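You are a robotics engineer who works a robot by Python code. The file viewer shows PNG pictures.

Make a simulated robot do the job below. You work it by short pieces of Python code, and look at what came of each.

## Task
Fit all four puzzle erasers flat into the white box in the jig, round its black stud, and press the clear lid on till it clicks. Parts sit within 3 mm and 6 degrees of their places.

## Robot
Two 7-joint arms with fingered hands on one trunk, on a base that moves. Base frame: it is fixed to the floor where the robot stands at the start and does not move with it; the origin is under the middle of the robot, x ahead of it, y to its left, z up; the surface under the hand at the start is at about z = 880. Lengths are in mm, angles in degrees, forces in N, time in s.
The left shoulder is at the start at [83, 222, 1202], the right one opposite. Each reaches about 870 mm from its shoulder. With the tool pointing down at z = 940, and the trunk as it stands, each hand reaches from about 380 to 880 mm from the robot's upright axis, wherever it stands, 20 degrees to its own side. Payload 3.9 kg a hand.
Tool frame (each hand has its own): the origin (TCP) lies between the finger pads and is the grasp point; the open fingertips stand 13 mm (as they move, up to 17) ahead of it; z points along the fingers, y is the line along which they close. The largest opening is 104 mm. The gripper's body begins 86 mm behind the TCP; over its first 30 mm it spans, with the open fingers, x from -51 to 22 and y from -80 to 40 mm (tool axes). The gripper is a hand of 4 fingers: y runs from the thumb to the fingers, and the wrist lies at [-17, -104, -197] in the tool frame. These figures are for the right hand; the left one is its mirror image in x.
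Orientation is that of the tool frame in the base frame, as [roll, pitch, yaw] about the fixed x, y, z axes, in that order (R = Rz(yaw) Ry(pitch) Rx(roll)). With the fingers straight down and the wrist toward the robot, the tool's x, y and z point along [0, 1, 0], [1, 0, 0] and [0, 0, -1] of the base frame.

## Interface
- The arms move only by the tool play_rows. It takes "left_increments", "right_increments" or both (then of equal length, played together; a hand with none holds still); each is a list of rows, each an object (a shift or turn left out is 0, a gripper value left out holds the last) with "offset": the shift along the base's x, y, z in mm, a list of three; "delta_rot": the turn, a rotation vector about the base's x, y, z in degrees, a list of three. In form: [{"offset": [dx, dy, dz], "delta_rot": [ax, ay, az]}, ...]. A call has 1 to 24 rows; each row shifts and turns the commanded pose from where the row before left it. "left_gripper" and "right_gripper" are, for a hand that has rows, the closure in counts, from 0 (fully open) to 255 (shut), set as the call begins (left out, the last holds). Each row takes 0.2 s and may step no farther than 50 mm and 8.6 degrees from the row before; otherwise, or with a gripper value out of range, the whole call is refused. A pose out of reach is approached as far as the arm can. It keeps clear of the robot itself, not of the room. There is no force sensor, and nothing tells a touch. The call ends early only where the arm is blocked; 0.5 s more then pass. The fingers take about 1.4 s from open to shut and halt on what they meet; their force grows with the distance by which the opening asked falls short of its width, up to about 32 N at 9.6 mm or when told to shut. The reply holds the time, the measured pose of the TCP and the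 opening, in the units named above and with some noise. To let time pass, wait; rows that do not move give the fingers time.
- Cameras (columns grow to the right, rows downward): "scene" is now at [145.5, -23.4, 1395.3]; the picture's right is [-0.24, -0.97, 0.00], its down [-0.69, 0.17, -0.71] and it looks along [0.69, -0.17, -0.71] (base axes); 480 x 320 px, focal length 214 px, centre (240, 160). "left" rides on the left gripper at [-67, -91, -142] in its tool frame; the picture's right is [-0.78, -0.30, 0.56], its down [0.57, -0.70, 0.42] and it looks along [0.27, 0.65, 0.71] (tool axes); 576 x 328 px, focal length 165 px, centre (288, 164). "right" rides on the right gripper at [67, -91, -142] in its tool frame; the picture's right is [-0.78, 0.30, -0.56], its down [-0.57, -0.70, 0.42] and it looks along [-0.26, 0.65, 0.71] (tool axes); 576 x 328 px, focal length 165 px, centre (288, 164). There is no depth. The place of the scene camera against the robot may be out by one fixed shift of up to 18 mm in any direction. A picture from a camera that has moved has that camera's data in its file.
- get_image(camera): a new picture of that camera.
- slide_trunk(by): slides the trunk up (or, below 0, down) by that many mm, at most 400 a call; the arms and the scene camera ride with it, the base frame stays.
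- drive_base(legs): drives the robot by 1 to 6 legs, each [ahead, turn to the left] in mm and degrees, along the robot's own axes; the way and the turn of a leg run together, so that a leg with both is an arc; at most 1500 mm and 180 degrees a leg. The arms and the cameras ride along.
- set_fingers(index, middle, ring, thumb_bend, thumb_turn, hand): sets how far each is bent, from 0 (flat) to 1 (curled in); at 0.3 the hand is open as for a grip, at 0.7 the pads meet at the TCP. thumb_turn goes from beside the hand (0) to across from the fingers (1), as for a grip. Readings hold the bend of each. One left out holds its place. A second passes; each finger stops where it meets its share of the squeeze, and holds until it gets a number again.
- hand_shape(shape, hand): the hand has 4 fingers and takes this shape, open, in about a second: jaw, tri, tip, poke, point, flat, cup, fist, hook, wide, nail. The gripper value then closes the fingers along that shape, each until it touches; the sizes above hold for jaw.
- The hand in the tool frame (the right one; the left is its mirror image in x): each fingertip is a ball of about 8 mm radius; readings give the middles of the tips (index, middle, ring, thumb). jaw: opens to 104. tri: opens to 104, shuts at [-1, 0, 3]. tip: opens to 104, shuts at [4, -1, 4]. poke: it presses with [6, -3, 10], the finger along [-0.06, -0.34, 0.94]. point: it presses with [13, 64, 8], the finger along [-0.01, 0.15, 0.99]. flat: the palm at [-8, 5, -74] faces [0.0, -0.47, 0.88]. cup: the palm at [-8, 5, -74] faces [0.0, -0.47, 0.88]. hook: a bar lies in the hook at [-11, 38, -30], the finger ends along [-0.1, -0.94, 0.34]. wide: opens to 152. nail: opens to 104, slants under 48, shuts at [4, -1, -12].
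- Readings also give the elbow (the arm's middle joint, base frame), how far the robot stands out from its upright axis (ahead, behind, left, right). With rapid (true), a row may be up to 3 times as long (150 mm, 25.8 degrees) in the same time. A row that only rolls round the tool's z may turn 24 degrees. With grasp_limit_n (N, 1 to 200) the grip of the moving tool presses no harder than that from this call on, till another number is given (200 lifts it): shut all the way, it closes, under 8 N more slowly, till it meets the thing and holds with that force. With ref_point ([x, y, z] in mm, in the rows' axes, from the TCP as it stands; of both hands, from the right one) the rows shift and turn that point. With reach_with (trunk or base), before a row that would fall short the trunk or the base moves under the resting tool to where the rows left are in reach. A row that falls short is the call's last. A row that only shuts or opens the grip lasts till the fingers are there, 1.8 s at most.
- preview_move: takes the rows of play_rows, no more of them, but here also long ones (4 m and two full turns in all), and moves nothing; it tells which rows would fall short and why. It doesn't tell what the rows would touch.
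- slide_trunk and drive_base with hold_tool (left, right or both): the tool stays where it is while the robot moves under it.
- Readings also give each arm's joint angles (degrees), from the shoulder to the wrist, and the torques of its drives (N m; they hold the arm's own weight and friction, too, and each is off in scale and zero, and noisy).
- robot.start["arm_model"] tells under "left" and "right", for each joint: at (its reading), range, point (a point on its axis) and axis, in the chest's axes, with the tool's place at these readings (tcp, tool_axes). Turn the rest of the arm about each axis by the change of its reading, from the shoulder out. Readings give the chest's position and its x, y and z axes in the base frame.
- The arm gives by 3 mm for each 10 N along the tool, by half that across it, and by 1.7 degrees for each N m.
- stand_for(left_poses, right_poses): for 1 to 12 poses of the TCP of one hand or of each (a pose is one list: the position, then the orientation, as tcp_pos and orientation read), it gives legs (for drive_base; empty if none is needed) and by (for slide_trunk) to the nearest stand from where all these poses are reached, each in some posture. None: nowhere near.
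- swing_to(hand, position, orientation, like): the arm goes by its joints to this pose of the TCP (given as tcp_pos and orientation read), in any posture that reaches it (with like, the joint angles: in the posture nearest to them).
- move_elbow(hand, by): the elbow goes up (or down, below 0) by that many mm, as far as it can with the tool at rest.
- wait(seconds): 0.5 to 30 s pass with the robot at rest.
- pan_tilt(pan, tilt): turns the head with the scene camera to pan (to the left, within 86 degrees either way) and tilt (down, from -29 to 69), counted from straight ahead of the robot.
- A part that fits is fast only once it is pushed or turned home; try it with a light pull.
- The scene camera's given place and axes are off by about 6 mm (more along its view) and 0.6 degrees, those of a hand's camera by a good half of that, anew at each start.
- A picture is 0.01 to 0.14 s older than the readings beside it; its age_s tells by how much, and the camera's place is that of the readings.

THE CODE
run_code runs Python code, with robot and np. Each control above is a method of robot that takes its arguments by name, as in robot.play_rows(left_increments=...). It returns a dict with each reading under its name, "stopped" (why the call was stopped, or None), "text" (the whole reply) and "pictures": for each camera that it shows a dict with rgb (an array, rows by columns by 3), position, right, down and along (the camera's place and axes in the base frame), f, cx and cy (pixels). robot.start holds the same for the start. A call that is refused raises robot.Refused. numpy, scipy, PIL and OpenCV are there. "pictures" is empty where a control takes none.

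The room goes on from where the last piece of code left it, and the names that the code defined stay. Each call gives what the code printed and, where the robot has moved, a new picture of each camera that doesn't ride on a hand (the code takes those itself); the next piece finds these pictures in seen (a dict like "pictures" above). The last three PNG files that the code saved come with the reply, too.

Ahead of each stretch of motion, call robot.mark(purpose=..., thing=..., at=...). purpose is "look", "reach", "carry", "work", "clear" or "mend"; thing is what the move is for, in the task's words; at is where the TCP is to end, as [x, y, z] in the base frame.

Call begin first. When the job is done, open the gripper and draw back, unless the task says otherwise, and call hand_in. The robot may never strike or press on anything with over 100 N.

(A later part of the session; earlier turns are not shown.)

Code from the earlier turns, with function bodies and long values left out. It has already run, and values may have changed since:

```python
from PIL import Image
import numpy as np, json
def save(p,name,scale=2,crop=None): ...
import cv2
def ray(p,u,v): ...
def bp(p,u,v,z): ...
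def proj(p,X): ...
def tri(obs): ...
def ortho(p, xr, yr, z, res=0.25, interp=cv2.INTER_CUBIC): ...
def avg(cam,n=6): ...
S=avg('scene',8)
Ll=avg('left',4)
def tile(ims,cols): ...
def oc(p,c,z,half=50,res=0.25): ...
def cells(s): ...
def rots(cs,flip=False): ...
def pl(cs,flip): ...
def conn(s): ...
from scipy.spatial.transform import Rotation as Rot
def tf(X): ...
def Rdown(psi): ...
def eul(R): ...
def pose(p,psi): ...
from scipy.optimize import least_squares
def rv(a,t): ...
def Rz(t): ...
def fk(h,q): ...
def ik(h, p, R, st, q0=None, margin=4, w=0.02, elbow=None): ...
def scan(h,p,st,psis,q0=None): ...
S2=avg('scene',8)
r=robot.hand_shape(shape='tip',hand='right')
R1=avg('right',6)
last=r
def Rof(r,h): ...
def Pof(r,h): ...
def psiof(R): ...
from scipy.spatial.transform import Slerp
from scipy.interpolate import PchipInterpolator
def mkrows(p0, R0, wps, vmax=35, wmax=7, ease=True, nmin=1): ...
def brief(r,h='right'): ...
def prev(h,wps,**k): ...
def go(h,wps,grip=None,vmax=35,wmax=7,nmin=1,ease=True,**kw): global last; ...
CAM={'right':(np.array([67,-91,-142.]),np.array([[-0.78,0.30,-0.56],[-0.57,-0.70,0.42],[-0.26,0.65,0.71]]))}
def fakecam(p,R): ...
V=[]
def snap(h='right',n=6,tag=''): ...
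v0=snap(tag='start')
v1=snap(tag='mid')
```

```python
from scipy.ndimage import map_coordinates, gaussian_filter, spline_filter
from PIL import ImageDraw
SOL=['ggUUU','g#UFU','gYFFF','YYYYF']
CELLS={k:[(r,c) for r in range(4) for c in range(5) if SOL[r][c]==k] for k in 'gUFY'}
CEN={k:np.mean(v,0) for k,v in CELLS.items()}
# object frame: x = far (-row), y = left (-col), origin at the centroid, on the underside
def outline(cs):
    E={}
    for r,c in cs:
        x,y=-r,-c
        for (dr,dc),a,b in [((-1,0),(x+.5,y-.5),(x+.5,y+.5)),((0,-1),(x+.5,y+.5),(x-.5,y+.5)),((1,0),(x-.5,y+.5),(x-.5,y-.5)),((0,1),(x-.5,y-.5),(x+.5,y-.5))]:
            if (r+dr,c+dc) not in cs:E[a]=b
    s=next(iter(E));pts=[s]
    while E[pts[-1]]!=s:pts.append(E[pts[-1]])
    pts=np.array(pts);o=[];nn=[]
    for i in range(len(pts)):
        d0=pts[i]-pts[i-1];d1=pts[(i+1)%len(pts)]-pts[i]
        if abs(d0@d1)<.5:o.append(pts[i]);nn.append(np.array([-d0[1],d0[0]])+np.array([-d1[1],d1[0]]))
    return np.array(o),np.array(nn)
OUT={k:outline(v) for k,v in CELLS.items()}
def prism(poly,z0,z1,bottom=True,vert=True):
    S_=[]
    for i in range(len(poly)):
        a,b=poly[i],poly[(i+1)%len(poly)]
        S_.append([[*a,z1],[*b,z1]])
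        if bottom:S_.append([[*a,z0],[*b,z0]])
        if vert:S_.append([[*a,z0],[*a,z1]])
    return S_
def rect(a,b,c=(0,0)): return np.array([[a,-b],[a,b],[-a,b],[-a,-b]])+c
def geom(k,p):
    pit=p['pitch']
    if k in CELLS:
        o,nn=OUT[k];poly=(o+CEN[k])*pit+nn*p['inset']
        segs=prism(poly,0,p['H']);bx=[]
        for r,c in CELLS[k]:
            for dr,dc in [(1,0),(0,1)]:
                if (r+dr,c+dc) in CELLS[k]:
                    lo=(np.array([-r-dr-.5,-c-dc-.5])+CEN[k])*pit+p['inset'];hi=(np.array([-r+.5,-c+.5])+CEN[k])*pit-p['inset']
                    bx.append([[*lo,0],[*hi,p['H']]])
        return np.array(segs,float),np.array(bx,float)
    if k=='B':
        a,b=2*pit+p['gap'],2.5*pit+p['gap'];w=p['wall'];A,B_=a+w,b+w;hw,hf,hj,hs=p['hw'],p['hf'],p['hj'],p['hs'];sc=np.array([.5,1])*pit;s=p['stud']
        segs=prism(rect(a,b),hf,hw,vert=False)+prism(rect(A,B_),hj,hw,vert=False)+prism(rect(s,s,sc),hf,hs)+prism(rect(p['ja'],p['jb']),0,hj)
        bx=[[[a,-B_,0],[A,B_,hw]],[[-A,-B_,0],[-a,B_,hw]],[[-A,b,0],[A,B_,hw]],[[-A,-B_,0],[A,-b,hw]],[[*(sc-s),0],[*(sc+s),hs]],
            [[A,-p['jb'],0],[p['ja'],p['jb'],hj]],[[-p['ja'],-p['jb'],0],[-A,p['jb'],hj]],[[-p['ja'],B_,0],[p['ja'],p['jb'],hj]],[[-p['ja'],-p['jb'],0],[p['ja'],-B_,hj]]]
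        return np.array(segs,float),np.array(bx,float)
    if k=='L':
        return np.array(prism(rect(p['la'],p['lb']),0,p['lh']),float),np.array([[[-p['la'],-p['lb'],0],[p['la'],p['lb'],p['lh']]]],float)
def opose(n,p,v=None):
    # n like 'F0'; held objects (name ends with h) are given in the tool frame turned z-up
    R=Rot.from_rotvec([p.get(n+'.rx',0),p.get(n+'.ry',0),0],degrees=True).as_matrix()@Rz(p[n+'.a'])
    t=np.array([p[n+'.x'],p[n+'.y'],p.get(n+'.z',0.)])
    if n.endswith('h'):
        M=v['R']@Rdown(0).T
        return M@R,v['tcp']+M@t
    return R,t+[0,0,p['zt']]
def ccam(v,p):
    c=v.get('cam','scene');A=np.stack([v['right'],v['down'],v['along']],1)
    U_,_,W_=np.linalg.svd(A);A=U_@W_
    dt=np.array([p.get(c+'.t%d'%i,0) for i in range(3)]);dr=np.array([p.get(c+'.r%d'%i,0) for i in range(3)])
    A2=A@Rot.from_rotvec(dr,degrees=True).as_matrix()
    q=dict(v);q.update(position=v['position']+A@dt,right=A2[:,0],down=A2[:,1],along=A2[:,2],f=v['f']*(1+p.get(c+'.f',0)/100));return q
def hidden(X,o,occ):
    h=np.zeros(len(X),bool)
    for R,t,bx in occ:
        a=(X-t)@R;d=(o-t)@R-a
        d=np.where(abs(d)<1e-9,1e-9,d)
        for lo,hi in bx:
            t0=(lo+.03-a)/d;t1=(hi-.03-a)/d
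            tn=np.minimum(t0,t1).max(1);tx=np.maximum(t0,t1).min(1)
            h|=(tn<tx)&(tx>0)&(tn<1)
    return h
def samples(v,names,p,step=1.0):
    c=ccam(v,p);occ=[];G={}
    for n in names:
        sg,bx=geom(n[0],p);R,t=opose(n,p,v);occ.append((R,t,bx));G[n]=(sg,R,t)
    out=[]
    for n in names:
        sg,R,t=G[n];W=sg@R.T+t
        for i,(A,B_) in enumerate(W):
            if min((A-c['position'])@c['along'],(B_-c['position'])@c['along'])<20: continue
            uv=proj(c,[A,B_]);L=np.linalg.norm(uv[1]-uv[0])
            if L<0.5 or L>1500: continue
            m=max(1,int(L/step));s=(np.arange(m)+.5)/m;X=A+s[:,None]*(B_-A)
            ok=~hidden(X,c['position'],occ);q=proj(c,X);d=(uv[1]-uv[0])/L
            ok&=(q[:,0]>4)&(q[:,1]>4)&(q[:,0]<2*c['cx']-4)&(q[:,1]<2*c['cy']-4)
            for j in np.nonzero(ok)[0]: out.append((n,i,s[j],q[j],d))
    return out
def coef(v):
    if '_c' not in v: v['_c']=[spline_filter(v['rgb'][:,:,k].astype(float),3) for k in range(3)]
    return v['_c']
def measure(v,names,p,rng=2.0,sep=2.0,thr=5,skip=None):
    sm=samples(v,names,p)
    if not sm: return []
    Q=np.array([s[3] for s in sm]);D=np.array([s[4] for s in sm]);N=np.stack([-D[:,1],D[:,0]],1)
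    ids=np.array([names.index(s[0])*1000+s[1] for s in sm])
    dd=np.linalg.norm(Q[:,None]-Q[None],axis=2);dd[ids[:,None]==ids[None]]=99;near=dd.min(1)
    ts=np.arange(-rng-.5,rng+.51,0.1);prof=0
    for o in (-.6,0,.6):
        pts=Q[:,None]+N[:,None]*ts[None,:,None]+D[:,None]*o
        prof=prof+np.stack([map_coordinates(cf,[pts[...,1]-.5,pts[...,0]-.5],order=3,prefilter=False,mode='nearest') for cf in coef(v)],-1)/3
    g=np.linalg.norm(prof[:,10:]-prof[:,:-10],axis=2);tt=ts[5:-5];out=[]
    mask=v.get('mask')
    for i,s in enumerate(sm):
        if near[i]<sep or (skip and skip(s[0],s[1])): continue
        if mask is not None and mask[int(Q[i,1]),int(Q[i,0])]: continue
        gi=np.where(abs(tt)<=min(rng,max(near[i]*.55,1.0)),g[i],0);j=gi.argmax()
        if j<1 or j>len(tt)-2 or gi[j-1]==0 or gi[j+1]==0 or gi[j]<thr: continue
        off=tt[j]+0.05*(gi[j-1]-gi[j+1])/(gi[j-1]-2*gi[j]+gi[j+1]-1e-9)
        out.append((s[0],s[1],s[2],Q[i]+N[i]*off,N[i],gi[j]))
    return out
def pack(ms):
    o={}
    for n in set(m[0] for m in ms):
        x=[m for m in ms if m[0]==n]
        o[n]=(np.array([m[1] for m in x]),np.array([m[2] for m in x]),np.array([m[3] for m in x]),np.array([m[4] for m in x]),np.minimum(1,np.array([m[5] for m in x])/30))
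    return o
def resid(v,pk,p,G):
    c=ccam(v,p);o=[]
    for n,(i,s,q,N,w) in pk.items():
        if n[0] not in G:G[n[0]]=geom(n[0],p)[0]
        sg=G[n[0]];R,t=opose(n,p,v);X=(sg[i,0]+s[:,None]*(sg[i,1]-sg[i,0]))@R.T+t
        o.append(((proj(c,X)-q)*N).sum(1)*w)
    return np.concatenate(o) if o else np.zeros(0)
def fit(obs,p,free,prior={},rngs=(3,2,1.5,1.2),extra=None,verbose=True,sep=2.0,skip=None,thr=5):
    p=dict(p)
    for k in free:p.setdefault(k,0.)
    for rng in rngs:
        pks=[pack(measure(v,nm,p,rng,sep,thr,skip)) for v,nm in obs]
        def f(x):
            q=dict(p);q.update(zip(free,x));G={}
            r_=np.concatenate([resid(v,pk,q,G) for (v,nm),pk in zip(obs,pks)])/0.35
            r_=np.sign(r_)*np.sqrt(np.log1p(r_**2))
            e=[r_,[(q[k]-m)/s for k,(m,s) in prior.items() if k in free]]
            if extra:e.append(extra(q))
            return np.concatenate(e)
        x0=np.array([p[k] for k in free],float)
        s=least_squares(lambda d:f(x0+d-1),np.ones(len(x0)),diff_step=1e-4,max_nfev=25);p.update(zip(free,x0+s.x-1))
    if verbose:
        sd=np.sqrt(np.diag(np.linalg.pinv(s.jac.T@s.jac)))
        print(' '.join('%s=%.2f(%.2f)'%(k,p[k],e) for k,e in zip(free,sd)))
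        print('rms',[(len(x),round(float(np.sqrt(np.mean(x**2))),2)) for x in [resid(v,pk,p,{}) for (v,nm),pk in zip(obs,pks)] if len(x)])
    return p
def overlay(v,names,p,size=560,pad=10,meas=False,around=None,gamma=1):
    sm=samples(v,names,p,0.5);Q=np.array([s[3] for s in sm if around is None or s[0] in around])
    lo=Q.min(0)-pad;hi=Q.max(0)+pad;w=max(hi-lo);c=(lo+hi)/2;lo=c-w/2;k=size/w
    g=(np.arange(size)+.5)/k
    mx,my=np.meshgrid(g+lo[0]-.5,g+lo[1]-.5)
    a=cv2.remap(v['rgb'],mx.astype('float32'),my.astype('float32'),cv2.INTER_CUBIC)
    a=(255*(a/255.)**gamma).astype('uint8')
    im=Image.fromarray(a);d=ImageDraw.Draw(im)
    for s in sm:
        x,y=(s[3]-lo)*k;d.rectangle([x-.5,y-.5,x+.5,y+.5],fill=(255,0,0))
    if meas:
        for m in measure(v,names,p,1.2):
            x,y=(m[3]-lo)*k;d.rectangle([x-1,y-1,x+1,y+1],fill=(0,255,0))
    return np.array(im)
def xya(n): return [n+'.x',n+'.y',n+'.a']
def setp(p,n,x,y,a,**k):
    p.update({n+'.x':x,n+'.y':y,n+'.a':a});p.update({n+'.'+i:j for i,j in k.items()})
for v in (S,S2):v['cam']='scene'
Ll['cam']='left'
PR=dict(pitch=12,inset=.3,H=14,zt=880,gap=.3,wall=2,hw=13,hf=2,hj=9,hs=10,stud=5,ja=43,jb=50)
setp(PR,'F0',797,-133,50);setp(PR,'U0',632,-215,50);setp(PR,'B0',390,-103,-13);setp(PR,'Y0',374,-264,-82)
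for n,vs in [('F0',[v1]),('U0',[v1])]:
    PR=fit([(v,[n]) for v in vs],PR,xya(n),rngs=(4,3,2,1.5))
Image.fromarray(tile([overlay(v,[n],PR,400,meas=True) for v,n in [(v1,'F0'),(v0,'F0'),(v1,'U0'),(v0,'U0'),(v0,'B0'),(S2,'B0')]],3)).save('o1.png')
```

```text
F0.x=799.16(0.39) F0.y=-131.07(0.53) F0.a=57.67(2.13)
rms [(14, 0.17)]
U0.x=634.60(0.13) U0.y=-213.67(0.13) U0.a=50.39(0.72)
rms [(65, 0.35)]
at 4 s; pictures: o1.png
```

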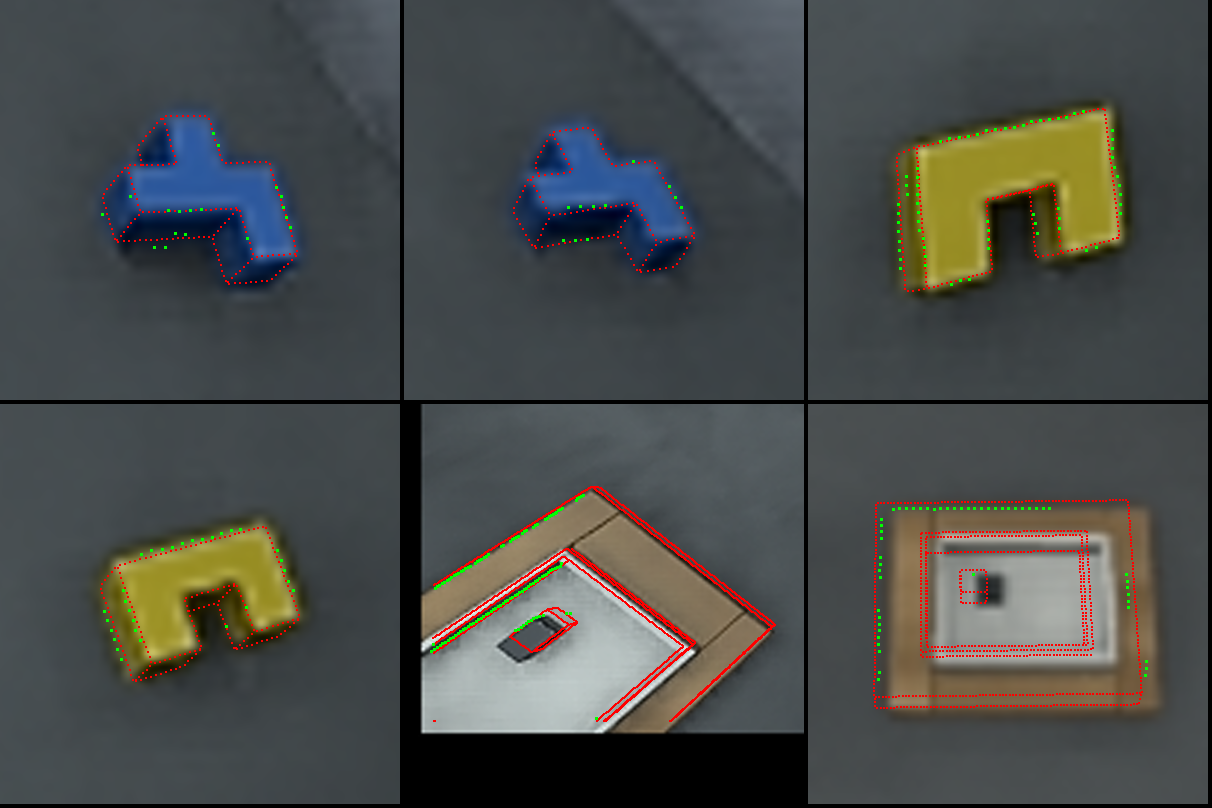

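```python
prev('right',[((804.5,-136.5,935),Rdown(12)),((804.5,-136.5,893),Rdown(12))])
go('right',[((790,-143,975),Rdown(12)),((804.5,-136.5,930),Rdown(12))])
v2=snap(tag='above F'); save(v2,'c.png',2)
Image.fromarray(overlay(v2,['F0'],PR,800,pad=25,gamma=.7)).save('o1.png')
```

```text
9 every row is in reach
right fingertips at the last pose, as now bent (base frame): [[820.0, -124.0, 890.0], [803.0, -148.0, 940.0], [803.0, -167.0, 948.0], [783.0, -141.0, 891.0]]
t 6.0 stopped None tcp [804.7, -135.4, 929.8] ori [179.9, 0.0, 102.3] psi 12.30 open 31.1 tips [9.0, 22.8, 3.8] [0.0, -25.2, 3.7] bend [0.58, 0.93, 0.95, 0.59, 1.0]
   q [72.1, 28.8, -64.6, 47.4, 62.6, -49.5, 24.6] tq [19.01, 5.25, 5.98, 1.19, -1.21, 0.81, 0.05] elbow [368.7, -272.2, 1150.0] chest [-0.2, -0.9, 1200.5] base [-0.5, 2.6, 0.2]
view 2 above F [ 703.1  -89.7 1069.8] [ 804.7 -135.4  929.8]
at 6 s; pictures: scene, c.png, o1.png
```

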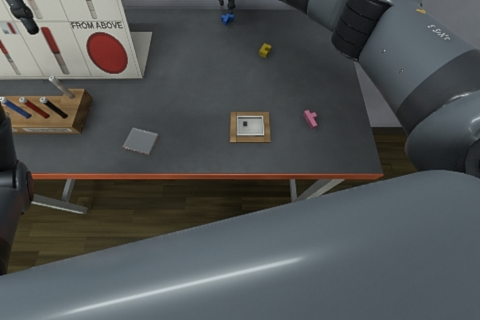

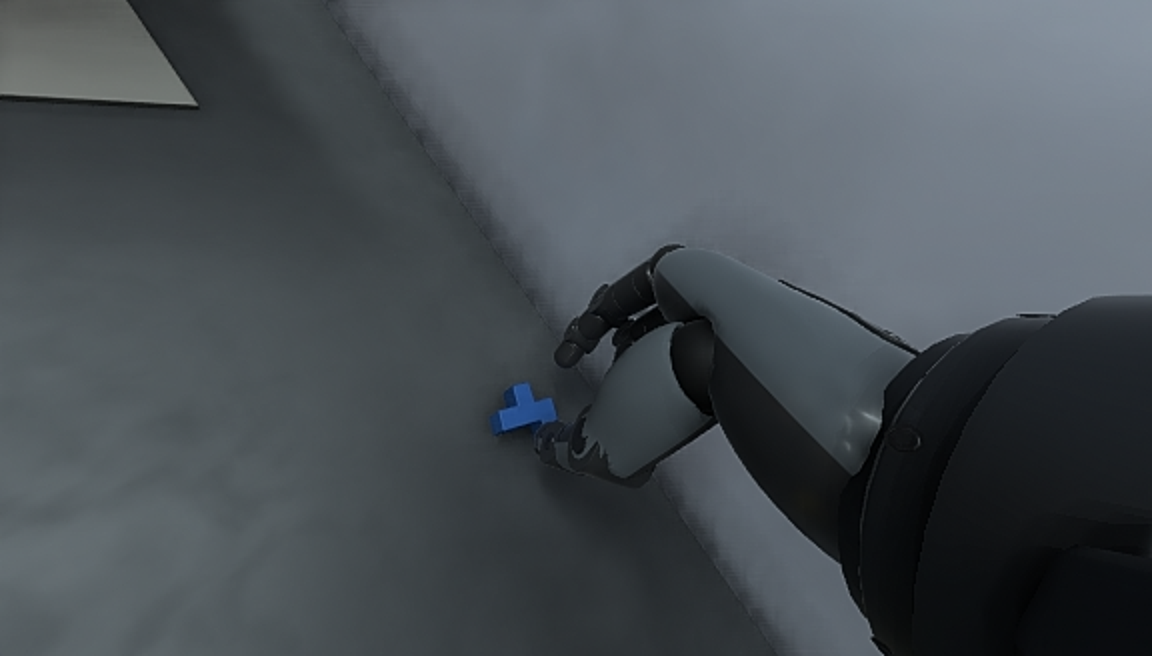

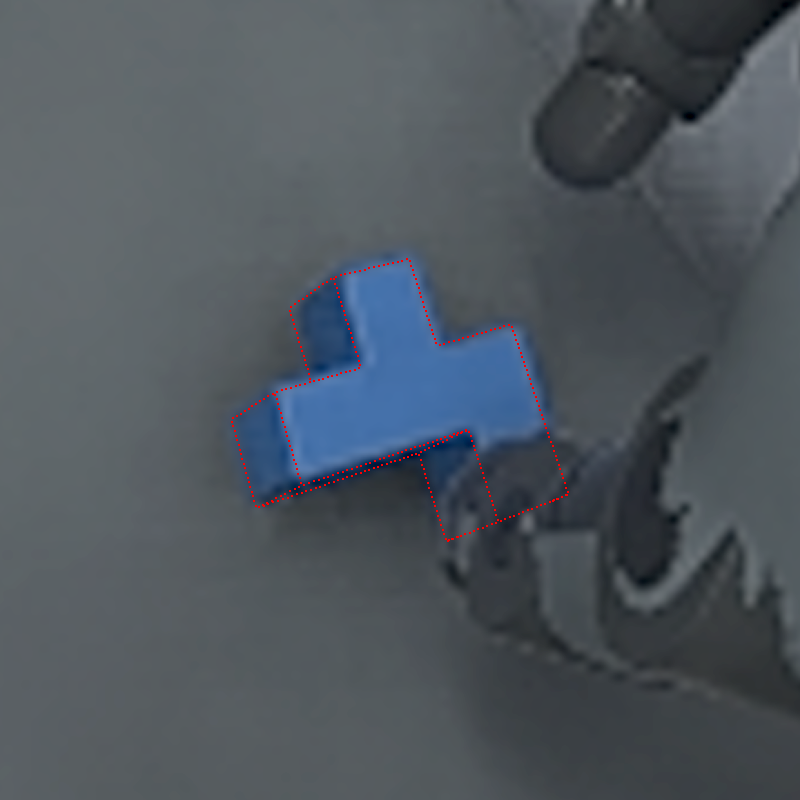

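```python
def camk(c): return [c+'.t%d'%i for i in range(3)]+[c+'.r%d'%i for i in range(3)]
prior={}
for c,st,sr in [('right',2.5,.3),('left',2.5,.3),('scene',10,.6)]:
    for i in range(3): prior[c+'.t%d'%i]=(0,st);prior[c+'.r%d'%i]=(0,sr)
prior.update(zt=(880,5),pitch=(12,.5),inset=(.3,.4),H=(14,3))
def handmask(v,pad=2):
    # occluding hand: rough polygon drawn by hand for the right camera
    m=np.zeros(v['rgb'].shape[:2],'uint8')
    cv2.fillPoly(m,[np.array([[265,212],[272,208],[288,206],[297,195],[305,178],[325,160],[325,120],[576,120],[576,328],[420,328],[322,246],[300,244],[268,232]])],1)
    return m
v2['mask']=handmask(v2)
obs=[(v0,['F0','U0']),(v1,['F0','U0']),(v2,['F0']),(Ll,['F0'])]
PR=fit(obs,PR,xya('F0')+xya('U0')+['zt','pitch','inset','H']+camk('right')+camk('left'),prior,sep=1.4,rngs=(1.5,1.2,1.0))
def tipover(v,p,size=800,box=(250,150,330,240),gamma=.6):
    c=ccam(v,p);k=size/(box[2]-box[0])
    a=Image.fromarray((255*(v['rgb']/255.)**gamma).astype('uint8')).crop(box).resize((size,int(k*(box[3]-box[1]))),Image.BICUBIC);d=ImageDraw.Draw(a)
    for i in (0,3):
        X=v['tcp']+v['R']@v['tips'][i];n=X-c['position'];n/=np.linalg.norm(n);e1=np.cross(n,[0,0,1]);e1/=np.linalg.norm(e1);e2=np.cross(n,e1)
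        th=np.linspace(0,2*np.pi,60);q=(proj(c,np.vstack([X,X+8*(np.cos(th)[:,None]*e1+np.sin(th)[:,None]*e2)]))-box[:2])*k
        for x,y in q:d.rectangle([x-1,y-1,x+1,y+1],fill=(255,255,0))
    return np.array(a)
Image.fromarray(tile([tipover(v,PR,500,(240,130,320,280)) for v in (v0,v1,v2)],3)).save('o2.png')
Image.fromarray(tile([overlay(v,[n],PR,500,meas=True,gamma=.7) for v,n in [(v1,'F0'),(v2,'F0'),(v1,'U0'),(Ll,'F0')]],2)).save('o1.png')
```

```text
F0.x=802.51(1.17) F0.y=-133.44(1.32) F0.a=55.89(0.43) U0.x=637.44(1.01) U0.y=-216.02(1.20) U0.a=49.74(0.47) zt=878.59(2.47) pitch=12.51(0.09) inset=0.45(0.08) H=14.48(0.34) right.t0=1.96(1.64) right.t1=-0.62(1.27) right.t2=1.40(1.69) right.r0=-0.09(0.16) right.r1=0.13(0.10) right.r2=-0.01(0.21) left.t0=0.43(2.19) left.t1=-1.35(2.07) left.t2=0.33(2.23) left.r0=0.03(0.24) left.r1=0.01(0.22) left.r2=0.01(0.25)
rms [(73, 0.12), (127, 0.15), (69, 0.14), (39, 0.16)]
at 6 s; pictures: o2.png, o1.png
```

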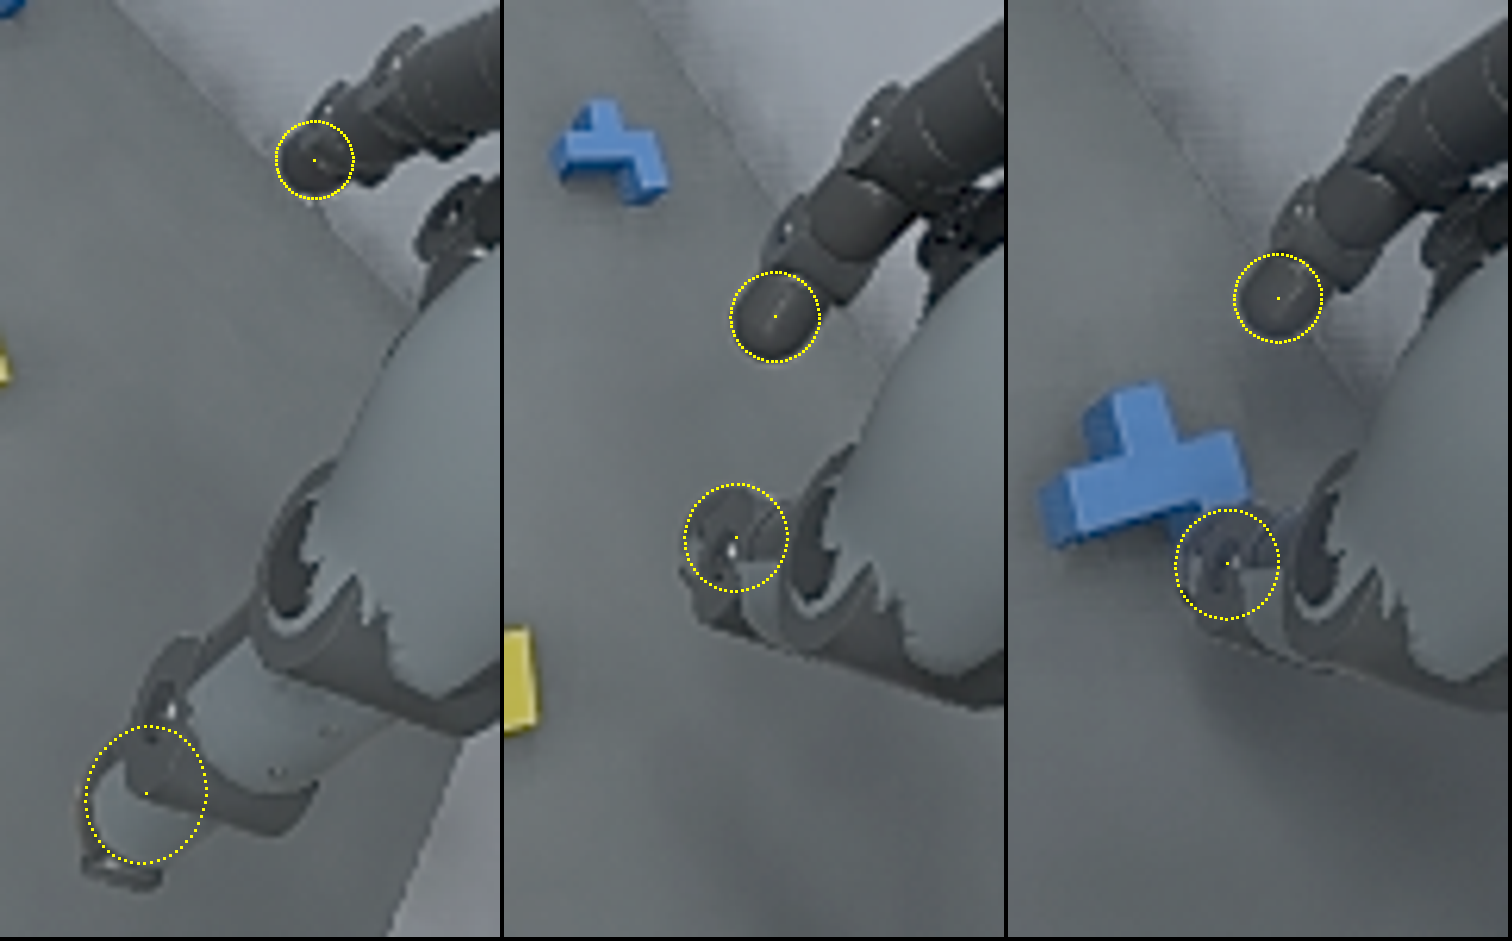

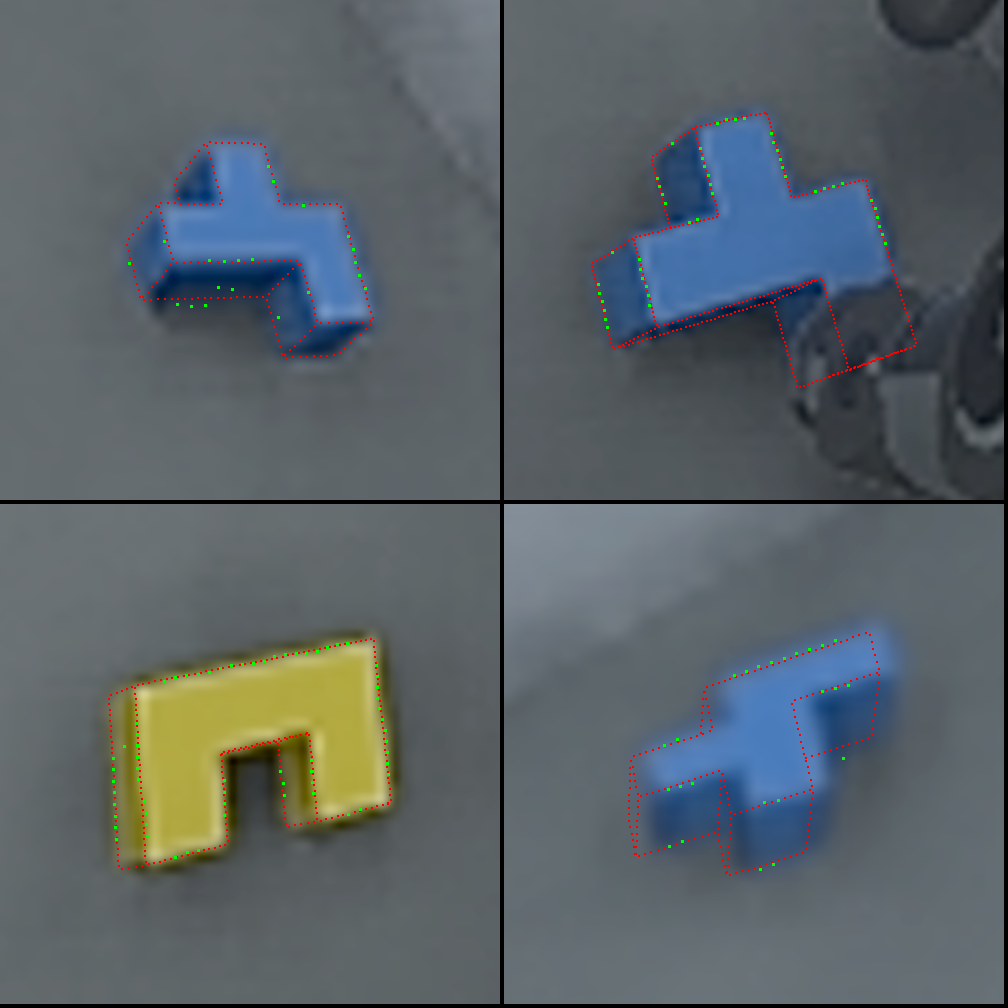

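```python
def tipmeas(v,p,i=0,angs=None):
    # silhouette points of a fingertip ball
    c=ccam(v,p);X=v['tcp']+v['R']@v['tips'][i];q=proj(c,X)[0];rad=8*c['f']/((X-c['position'])@c['along']);out=[]
    for th in np.radians(angs if angs is not None else np.arange(50,215,10)):
        n=np.array([np.cos(th),np.sin(th)]);ts=np.arange(rad-2.5,rad+2.5,.1);pts=q+ts[:,None]*n
        pr=np.stack([map_coordinates(cf,[pts[:,1]-.5,pts[:,0]-.5],order=3,prefilter=False) for cf in coef(v)],-1).sum(1)
        g=pr[10:]-pr[:-10];j=g.argmax()
        if 0<j<len(g)-1 and g[j]>12: out.append(q+ts[5+j]*n)
    return np.array(out)
TIPOBS=[(v,0,tipmeas(v,PR)) for v in (v1,v2)]
def tipres(p):
    o=[]
    for v,i,pts in TIPOBS:
        c=ccam(v,p);X=v['tcp']+v['R']@v['tips'][i]-c['position']
        d=np.array([ray(c,*q) for q in pts]);o.append((np.linalg.norm(np.cross(d,X),axis=1)-p['tipr'])/0.5)
    return np.concatenate(o)
PR['tipr']=8;prior['tipr']=(8,.7)
PR=fit([(Ll,['F0'])],PR,['left.t0','left.t1'],rngs=(3,2.5,2),sep=1.2)
PR['left.t0']-=3
PR=fit([(Ll,['F0'])],PR,['left.t0','left.t1'],rngs=(2,1.5,1),sep=1.2)
PR=fit(obs,PR,xya('F0')+xya('U0')+['zt','pitch','inset','H','tipr']+camk('right')+camk('left'),prior,sep=1.4,rngs=(1.2,1.0),extra=tipres)
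Image.fromarray(tile([overlay(Ll,['F0'],PR,500,meas=True,gamma=.7),tipover(v2,PR,500,(260,160,310,210))],2)).save('o1.png')
```

```text
left.t0=0.73(1.62) left.t1=-1.48(0.56)
rms [(40, 0.17)]
left.t0=-3.00(0.37) left.t1=-0.26(0.22)
rms [(50, 0.19)]
F0.x=802.83(1.06) F0.y=-133.18(0.41) F0.a=55.93(0.41) U0.x=637.83(0.89) U0.y=-215.82(0.62) U0.a=49.78(0.45) zt=879.21(1.74) pitch=12.50(0.09) inset=0.44(0.08) H=14.46(0.32) tipr=7.15(0.19) right.t0=2.21(0.39) right.t1=-1.15(0.54) right.t2=1.25(1.38) right.r0=-0.06(0.14) right.r1=0.13(0.09) right.r2=-0.05(0.15) left.t0=-0.47(2.15) left.t1=-1.67(1.99) left.t2=1.20(2.19) left.r0=0.00(0.23) left.r1=-0.14(0.21) left.r2=-0.05(0.24)
rms [(73, 0.12), (126, 0.15), (69, 0.14), (49, 0.18)]
at 6 s; pictures: o1.png
```

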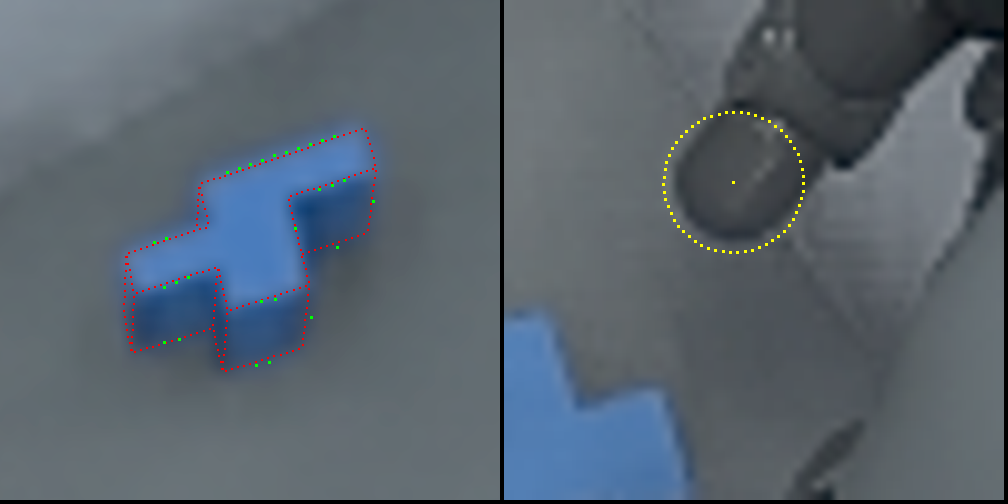

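```python
def grasp_pose(n,p,A,B_,depth,tipI,tipT):
    # A: thumb centre, B_: index centre, in the object frame (mm)
    R,t=opose(n,p);A=np.array([*A,0.]);B_=np.array([*B_,0.]);d=R@(B_-A);mid=t+R@(A+B_)/2+[0,0,p['H']-depth]
    tI,tT=np.array(tipI),np.array(tipT);sk=np.degrees(np.arctan2(tI[0]-tT[0],tI[1]-tT[1]))
    psi=np.degrees(np.arctan2(d[1],d[0]))-sk;Rg=Rdown(psi)
    return mid-Rg@(tI+tT)/2,psi
def cellpt(k,r,c): return (CEN[k]-[r,c])*PR['pitch']
e=7.56
FA=cellpt('F',2.5,3.5)+[-e,e];FB=cellpt('F',1.5,3.5)+[e,-e]
pg,psi=grasp_pose('F0',PR,FA,FB,4,[7.6,14.7,3.5],[0,-16,3.3]);print(pg,psi)
go('right',[(pg+[0,0,12],Rdown(psi)),(pg,Rdown(psi))],vmax=12)
v3=snap(tag='at F');v3['mask']=handmask(v3)
Image.fromarray(tile([overlay(v3,['F0'],PR,600,pad=20,gamma=.7),tipover(v3,PR,600,(245,165,315,235))],2)).save('o1.png')
```

```text
[ 807.44379737 -138.83187793  893.06896392] 13.328362248826858
t 7.6 stopped None tcp [807.0, -138.5, 893.0] ori [179.7, 0.1, 103.0] psi 13.00 open 31.4 tips [9.0, 22.8, 3.8] [0.0, -25.2, 3.7] bend [0.58, 0.93, 0.95, 0.59, 1.0]
   q [70.7, 24.7, -64.8, 40.1, 63.8, -45.3, 20.0] tq [18.45, 5.16, 4.9, 1.74, -0.81, 0.63, -0.1] elbow [366.8, -254.0, 1137.6] chest [-0.3, -0.9, 1200.5] base [-0.5, 2.6, 0.2]
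view 3 at F [ 703.5  -94.7 1034.1] [ 807.  -138.5  893. ]
at 8 s; pictures: scene, o1.png
```

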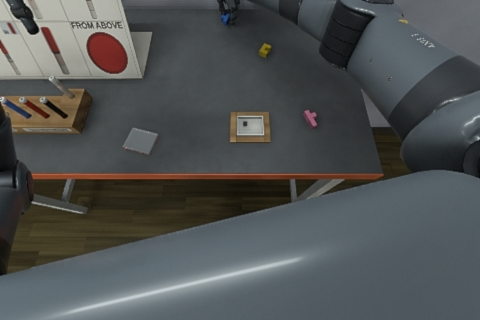

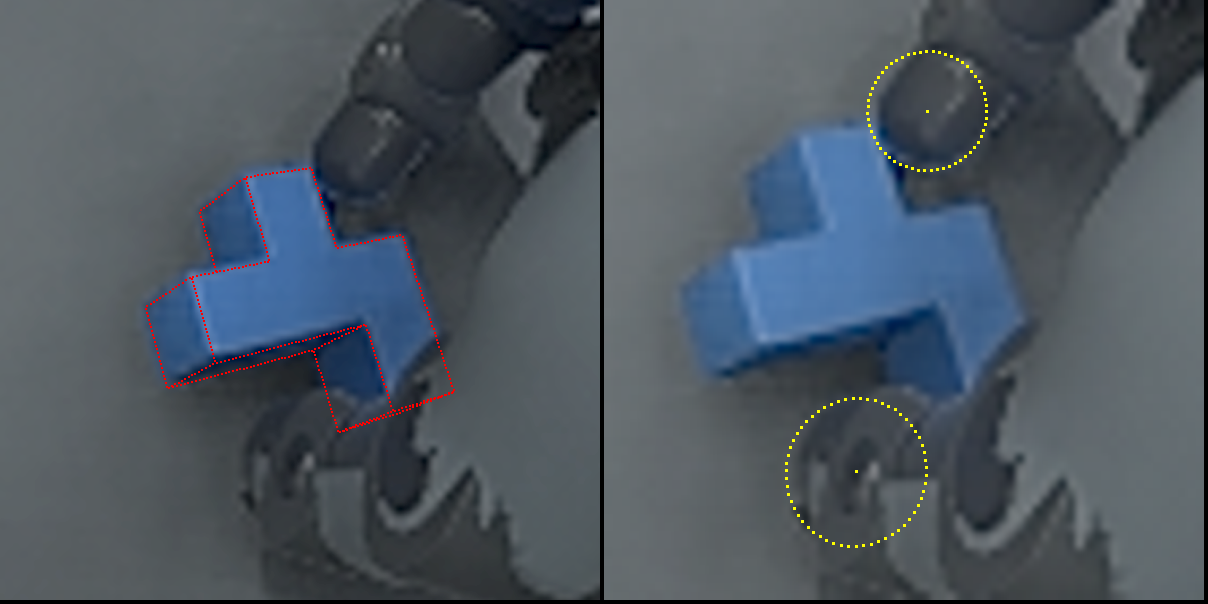

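```python
def grip(h,val,n=None,rows=1):
    global last
    a={h+'_increments':[dict(offset=[0,0,0])]*rows,h+'_gripper':int(val)}
    if n:a['grasp_limit_n']=n
    last=robot.play_rows(**a);brief(last,h);return last
grip('right',255,7)
v4=snap(tag='F gripped');v4['mask']=handmask(v4)
Image.fromarray(tile([overlay(v4,['F0'],PR,600,pad=20,gamma=.7),tipover(v4,PR,600,(245,165,315,235))],2)).save('o1.png')
```

```text
t 8.3 stopped None tcp [806.9, -138.8, 893.8] ori [179.6, 0.1, 103.0] psi 13.00 open 16.4 tips [7.8, 15.1, 4.6] [0.1, -17.9, 3.1] bend [0.63, 0.93, 0.95, 0.63, 1.0]
   q [70.8, 24.7, -64.8, 40.1, 63.8, -45.2, 20.0] tq [17.45, 6.27, 4.85, 2.0, -0.91, 0.29, 0.01] elbow [366.8, -254.0, 1137.6] chest [-0.4, -0.8, 1200.5] base [-0.5, 2.6, 0.2]
view 4 F gripped [ 703.5  -94.2 1034.3] [ 806.9 -138.8  893.8]
at 8 s; pictures: scene, o1.png
```

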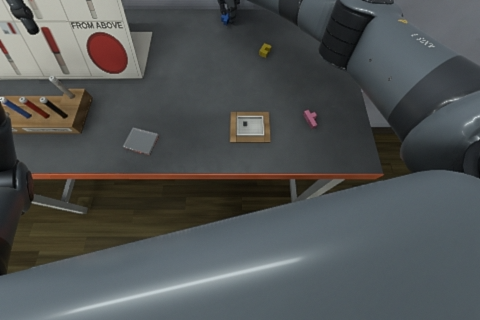

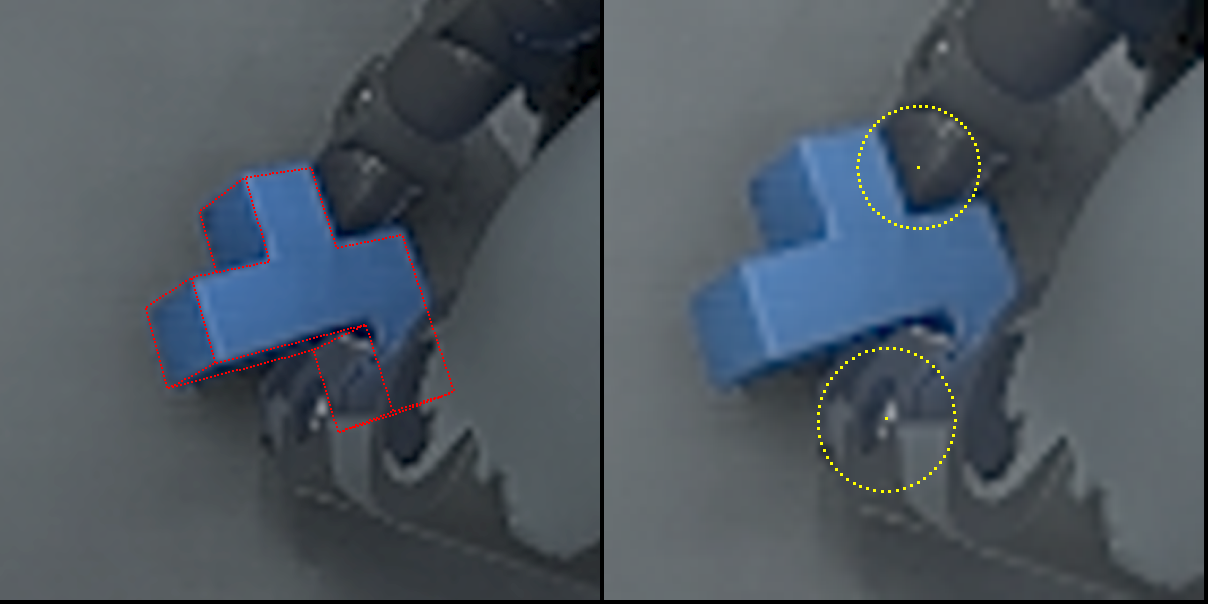

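```python
robot.mark(purpose='carry',thing='blue puzzle eraser',at=[385,-115,897])
p0=Pof(last,'right')
go('right',[(p0+[0,0,15],Rdown(13)),(p0+[-12,0,40],Rdown(11))],vmax=12)
v5=snap(tag='F lifted');v5['mask']=handmask(v5)
def toheld(n,nh,v,p):
    R,t=opose(n,p);M=v['R']@Rdown(0).T;Rl=M.T@R;tl=M.T@(t-v['tcp']);a=np.degrees(np.arctan2(Rl[1,0],Rl[0,0]));w=Rot.from_matrix(Rl@Rz(-a)).as_rotvec(degrees=True)
    setp(p,nh,tl[0],tl[1],a,z=tl[2],rx=w[0],ry=w[1])
def six(n): return [n+'.'+k for k in ('x','y','z','a','rx','ry')]
def polymask(v,pts):
    m=handmask(v);cv2.fillPoly(m,[np.array(pts)],1);v['mask']=m
for v in (v4,v5): polymask(v,[[268,212],[274,203],[284,203],[290,203],[294,196],[300,190],[300,230]])
toheld('F0','Fh',v4,PR);print([round(PR[k],2) for k in six('Fh')])
Q4=fit([(v4,['Fh'])],PR,six('Fh'),sep=1.4,rngs=(1.5,1.2,1))
Q5=fit([(v5,['Fh'])],PR,six('Fh'),sep=1.4,rngs=(2,1.5,1.2,1))
Image.fromarray(tile([overlay(v4,['Fh'],Q4,600,pad=10,gamma=.7,meas=True),overlay(v5,['Fh'],Q5,600,pad=10,gamma=.7,meas=True)],2)).save('o1.png')
```

```text
t 10.2 stopped None tcp [794.0, -138.1, 933.8] ori [-179.7, 0.0, 101.0] psi 11.00 open 9.4 tips [8.1, 10.9, 4.6] [-0.7, -15.1, 3.1] bend [0.67, 1.0, 1.0, 0.65, 1.0]
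   q [71.8, 33.5, -66.7, 55.1, 62.1, -51.1, 30.0] tq [18.64, 6.69, 6.69, 1.29, -1.17, 0.57, -0.05] elbow [364.8, -295.7, 1150.0] chest [0.1, 0.1, 1195.6] base [-0.5, 2.6, 0.2]
view 5 F lifted [ 694.   -92.  1074.7] [ 794.  -138.1  933.8]
[np.float64(-2.81), np.float64(6.42), np.float64(-14.56), np.float64(42.93), np.float64(0.1), np.float64(0.4)]
Fh.x=-2.95(0.57) Fh.y=6.58(0.29) Fh.z=-13.13(0.75) Fh.a=44.83(0.36) Fh.rx=-1.40(0.62) Fh.ry=0.97(0.72)
rms [(92, 0.11)]
Fh.x=-3.31(0.61) Fh.y=3.70(0.29) Fh.z=-13.13(0.88) Fh.a=47.39(0.45) Fh.rx=-0.88(0.88) Fh.ry=1.35(0.82)
rms [(84, 0.16)]
at 10 s; pictures: scene, o1.png
```

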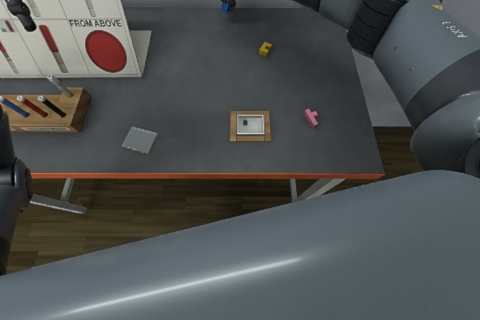

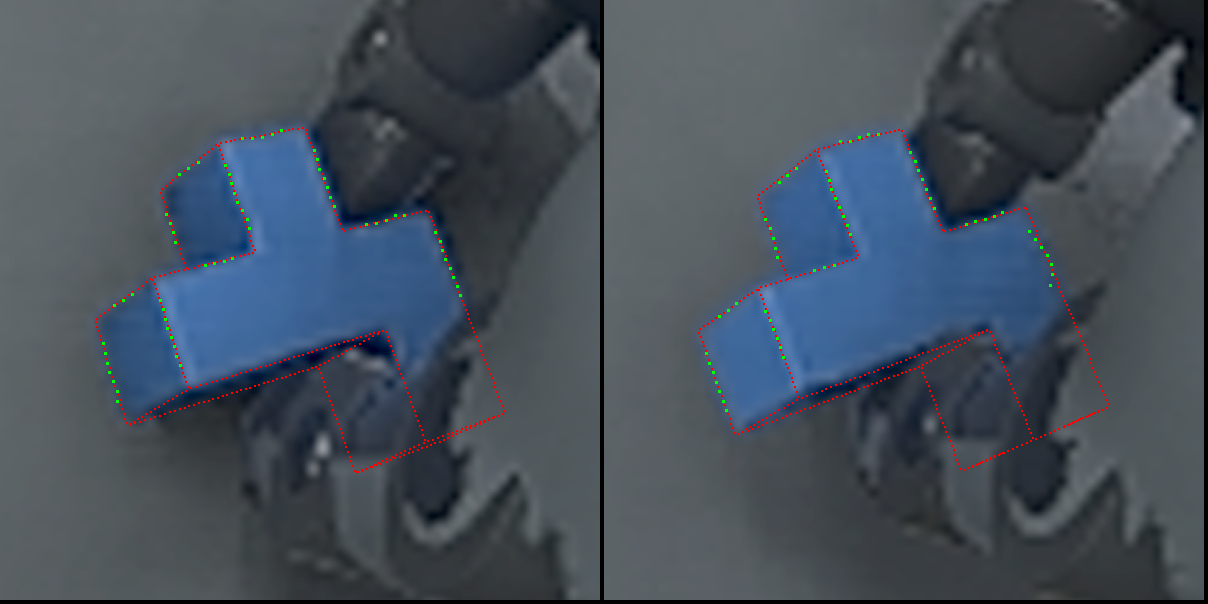

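```python
print(v4['tips'][[0,3]],v5['tips'][[0,3]])
PR.update({k:Q5[k] for k in six('Fh')})
for z in (1330,1360,1400):
    q=last['right_joint angles']
    for p,psi in [((600,-125,970),-20),((480,-118,970),-40),((386,-118,970),-60),((386,-118,897),-60)]:
        q,e_=ik('right',p,Rdown(psi),(0,0,0,z),q,w=0.005);print(z,p,q.round(),round(e_,1),(fk('right',q)[2][3]+[0,0,z]).round())
```

```text
[[  7.8  15.1   4.6]
 [  0.1 -17.9   3.1]] [[  8.1  10.9   4.6]
 [ -0.7 -15.1   3.1]]
1330 (600, -125, 970) [ 48.  47. -71. 104.  24. -79.  94.] 0.0 [ 290. -384. 1210.]
1330 (480, -118, 970) [  40.   46.  -72.  121.   19. -104.  118.] 0.0 [ 263. -389. 1179.]
1330 (386, -118, 970) [  63.   48.  -97.  134.   45. -111.  164.] 0.0 [ 320. -375. 1260.]
1330 (386, -118, 897) [  59.   43. -103.  124.   37. -104.  165.] 0.0 [ 317. -360. 1228.]
1360 (600, -125, 970) [ 45.  44. -70. 100.  20. -76.  93.] 0.0 [ 283. -376. 1220.]
1360 (480, -118, 970) [  36.   43.  -72.  117.   13. -102.  116.] 0.0 [ 248. -382. 1187.]
1360 (386, -118, 970) [  56.   46.  -96.  130.   38. -111.  161.] 0.0 [ 307. -375. 1257.]
1360 (386, -118, 897) [  52.   41. -102.  119.   32. -103.  162.] 0.0 [ 301. -359. 1229.]
1400 (600, -125, 970) [ 45.  42. -75.  94.  18. -71.  97.] 0.0 [ 284. -368. 1254.]
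1400 (480, -118, 970) [ 34.  41. -75. 111.  10. -97. 118.] 0.0 [ 242. -376. 1217.]
1400 (386, -118, 970) [  45.   43.  -92.  123.   27. -111.  155.] 0.0 [ 275. -374. 1248.]
1400 (386, -118, 897) [  42.   38.  -97.  110.   23. -102.  156.] 0.0 [ 268. -356. 1225.]
at 10 s; pictures: none, as the robot has not moved
```

```python
go('right',[((600,-125,960),Rdown(-20))])
last=robot.slide_trunk(by=220,hold_tool='right');brief(last)
prev('right',[((440,-118,960),Rdown(-48)),((388,-118,945),Rdown(-60)),((386,-118,897),Rdown(-60))])
```

```text
t 12.3 stopped None tcp [600.3, -125.8, 959.3] ori [179.8, 0.0, 70.0] psi -20.00 open 0.0 tips [6.4, 2.2, 4.2] [-1.2, -7.0, 2.3] bend [0.71, 0.98, 1.0, 0.71, 1.0]
   q [58.5, 54.1, -64.8, 114.4, 37.6, -88.3, 91.1] tq [14.4, 4.51, 9.15, 1.59, -1.43, 0.02, -0.04] elbow [305.7, -401.0, 1138.2] chest [-0.2, 0.3, 1196.5] base [-0.5, 2.6, 0.2]
t 16.3 stopped None tcp [601.4, -124.8, 957.9] ori [179.9, 0.0, 70.0] psi -20.00 open 0.0 tips [6.4, 2.2, 4.2] [-1.2, -7.0, 2.3] bend [0.71, 1.0, 1.0, 0.71, 1.0]
   q [46.2, 40.8, -79.5, 90.2, 17.3, -67.5, 99.8] tq [13.83, 4.74, 7.79, 3.46, -1.36, -0.06, 0.0] elbow [288.2, -360.5, 1269.1] chest [0.2, -0.8, 1416.4] base [-0.5, 2.6, 0.2]
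10 every row is in reach
right fingertips at the last pose, as now bent (base frame): [[392.0, -117.0, 895.0], [375.0, -123.0, 956.0], [357.0, -130.0, 963.0], [381.0, -113.0, 897.0]]
at 16 s; pictures: scene
```

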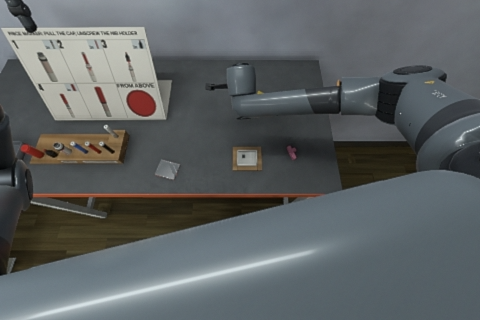

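```python
v6=snap(tag='lost?');save(v6,'c.png',2)
S3=avg('scene',6);S3['cam']='scene';save(S3,'o1.png',6,(160,40,360,200))
L3=avg('left',4);L3['cam']='left';save(L3,'o2.png',2)
```

```text
view 6 lost? [ 538.8  -31.6 1099.9] [ 601.4 -124.8  957.9]
at 16 s; pictures: c.png, o1.png, o2.png
```

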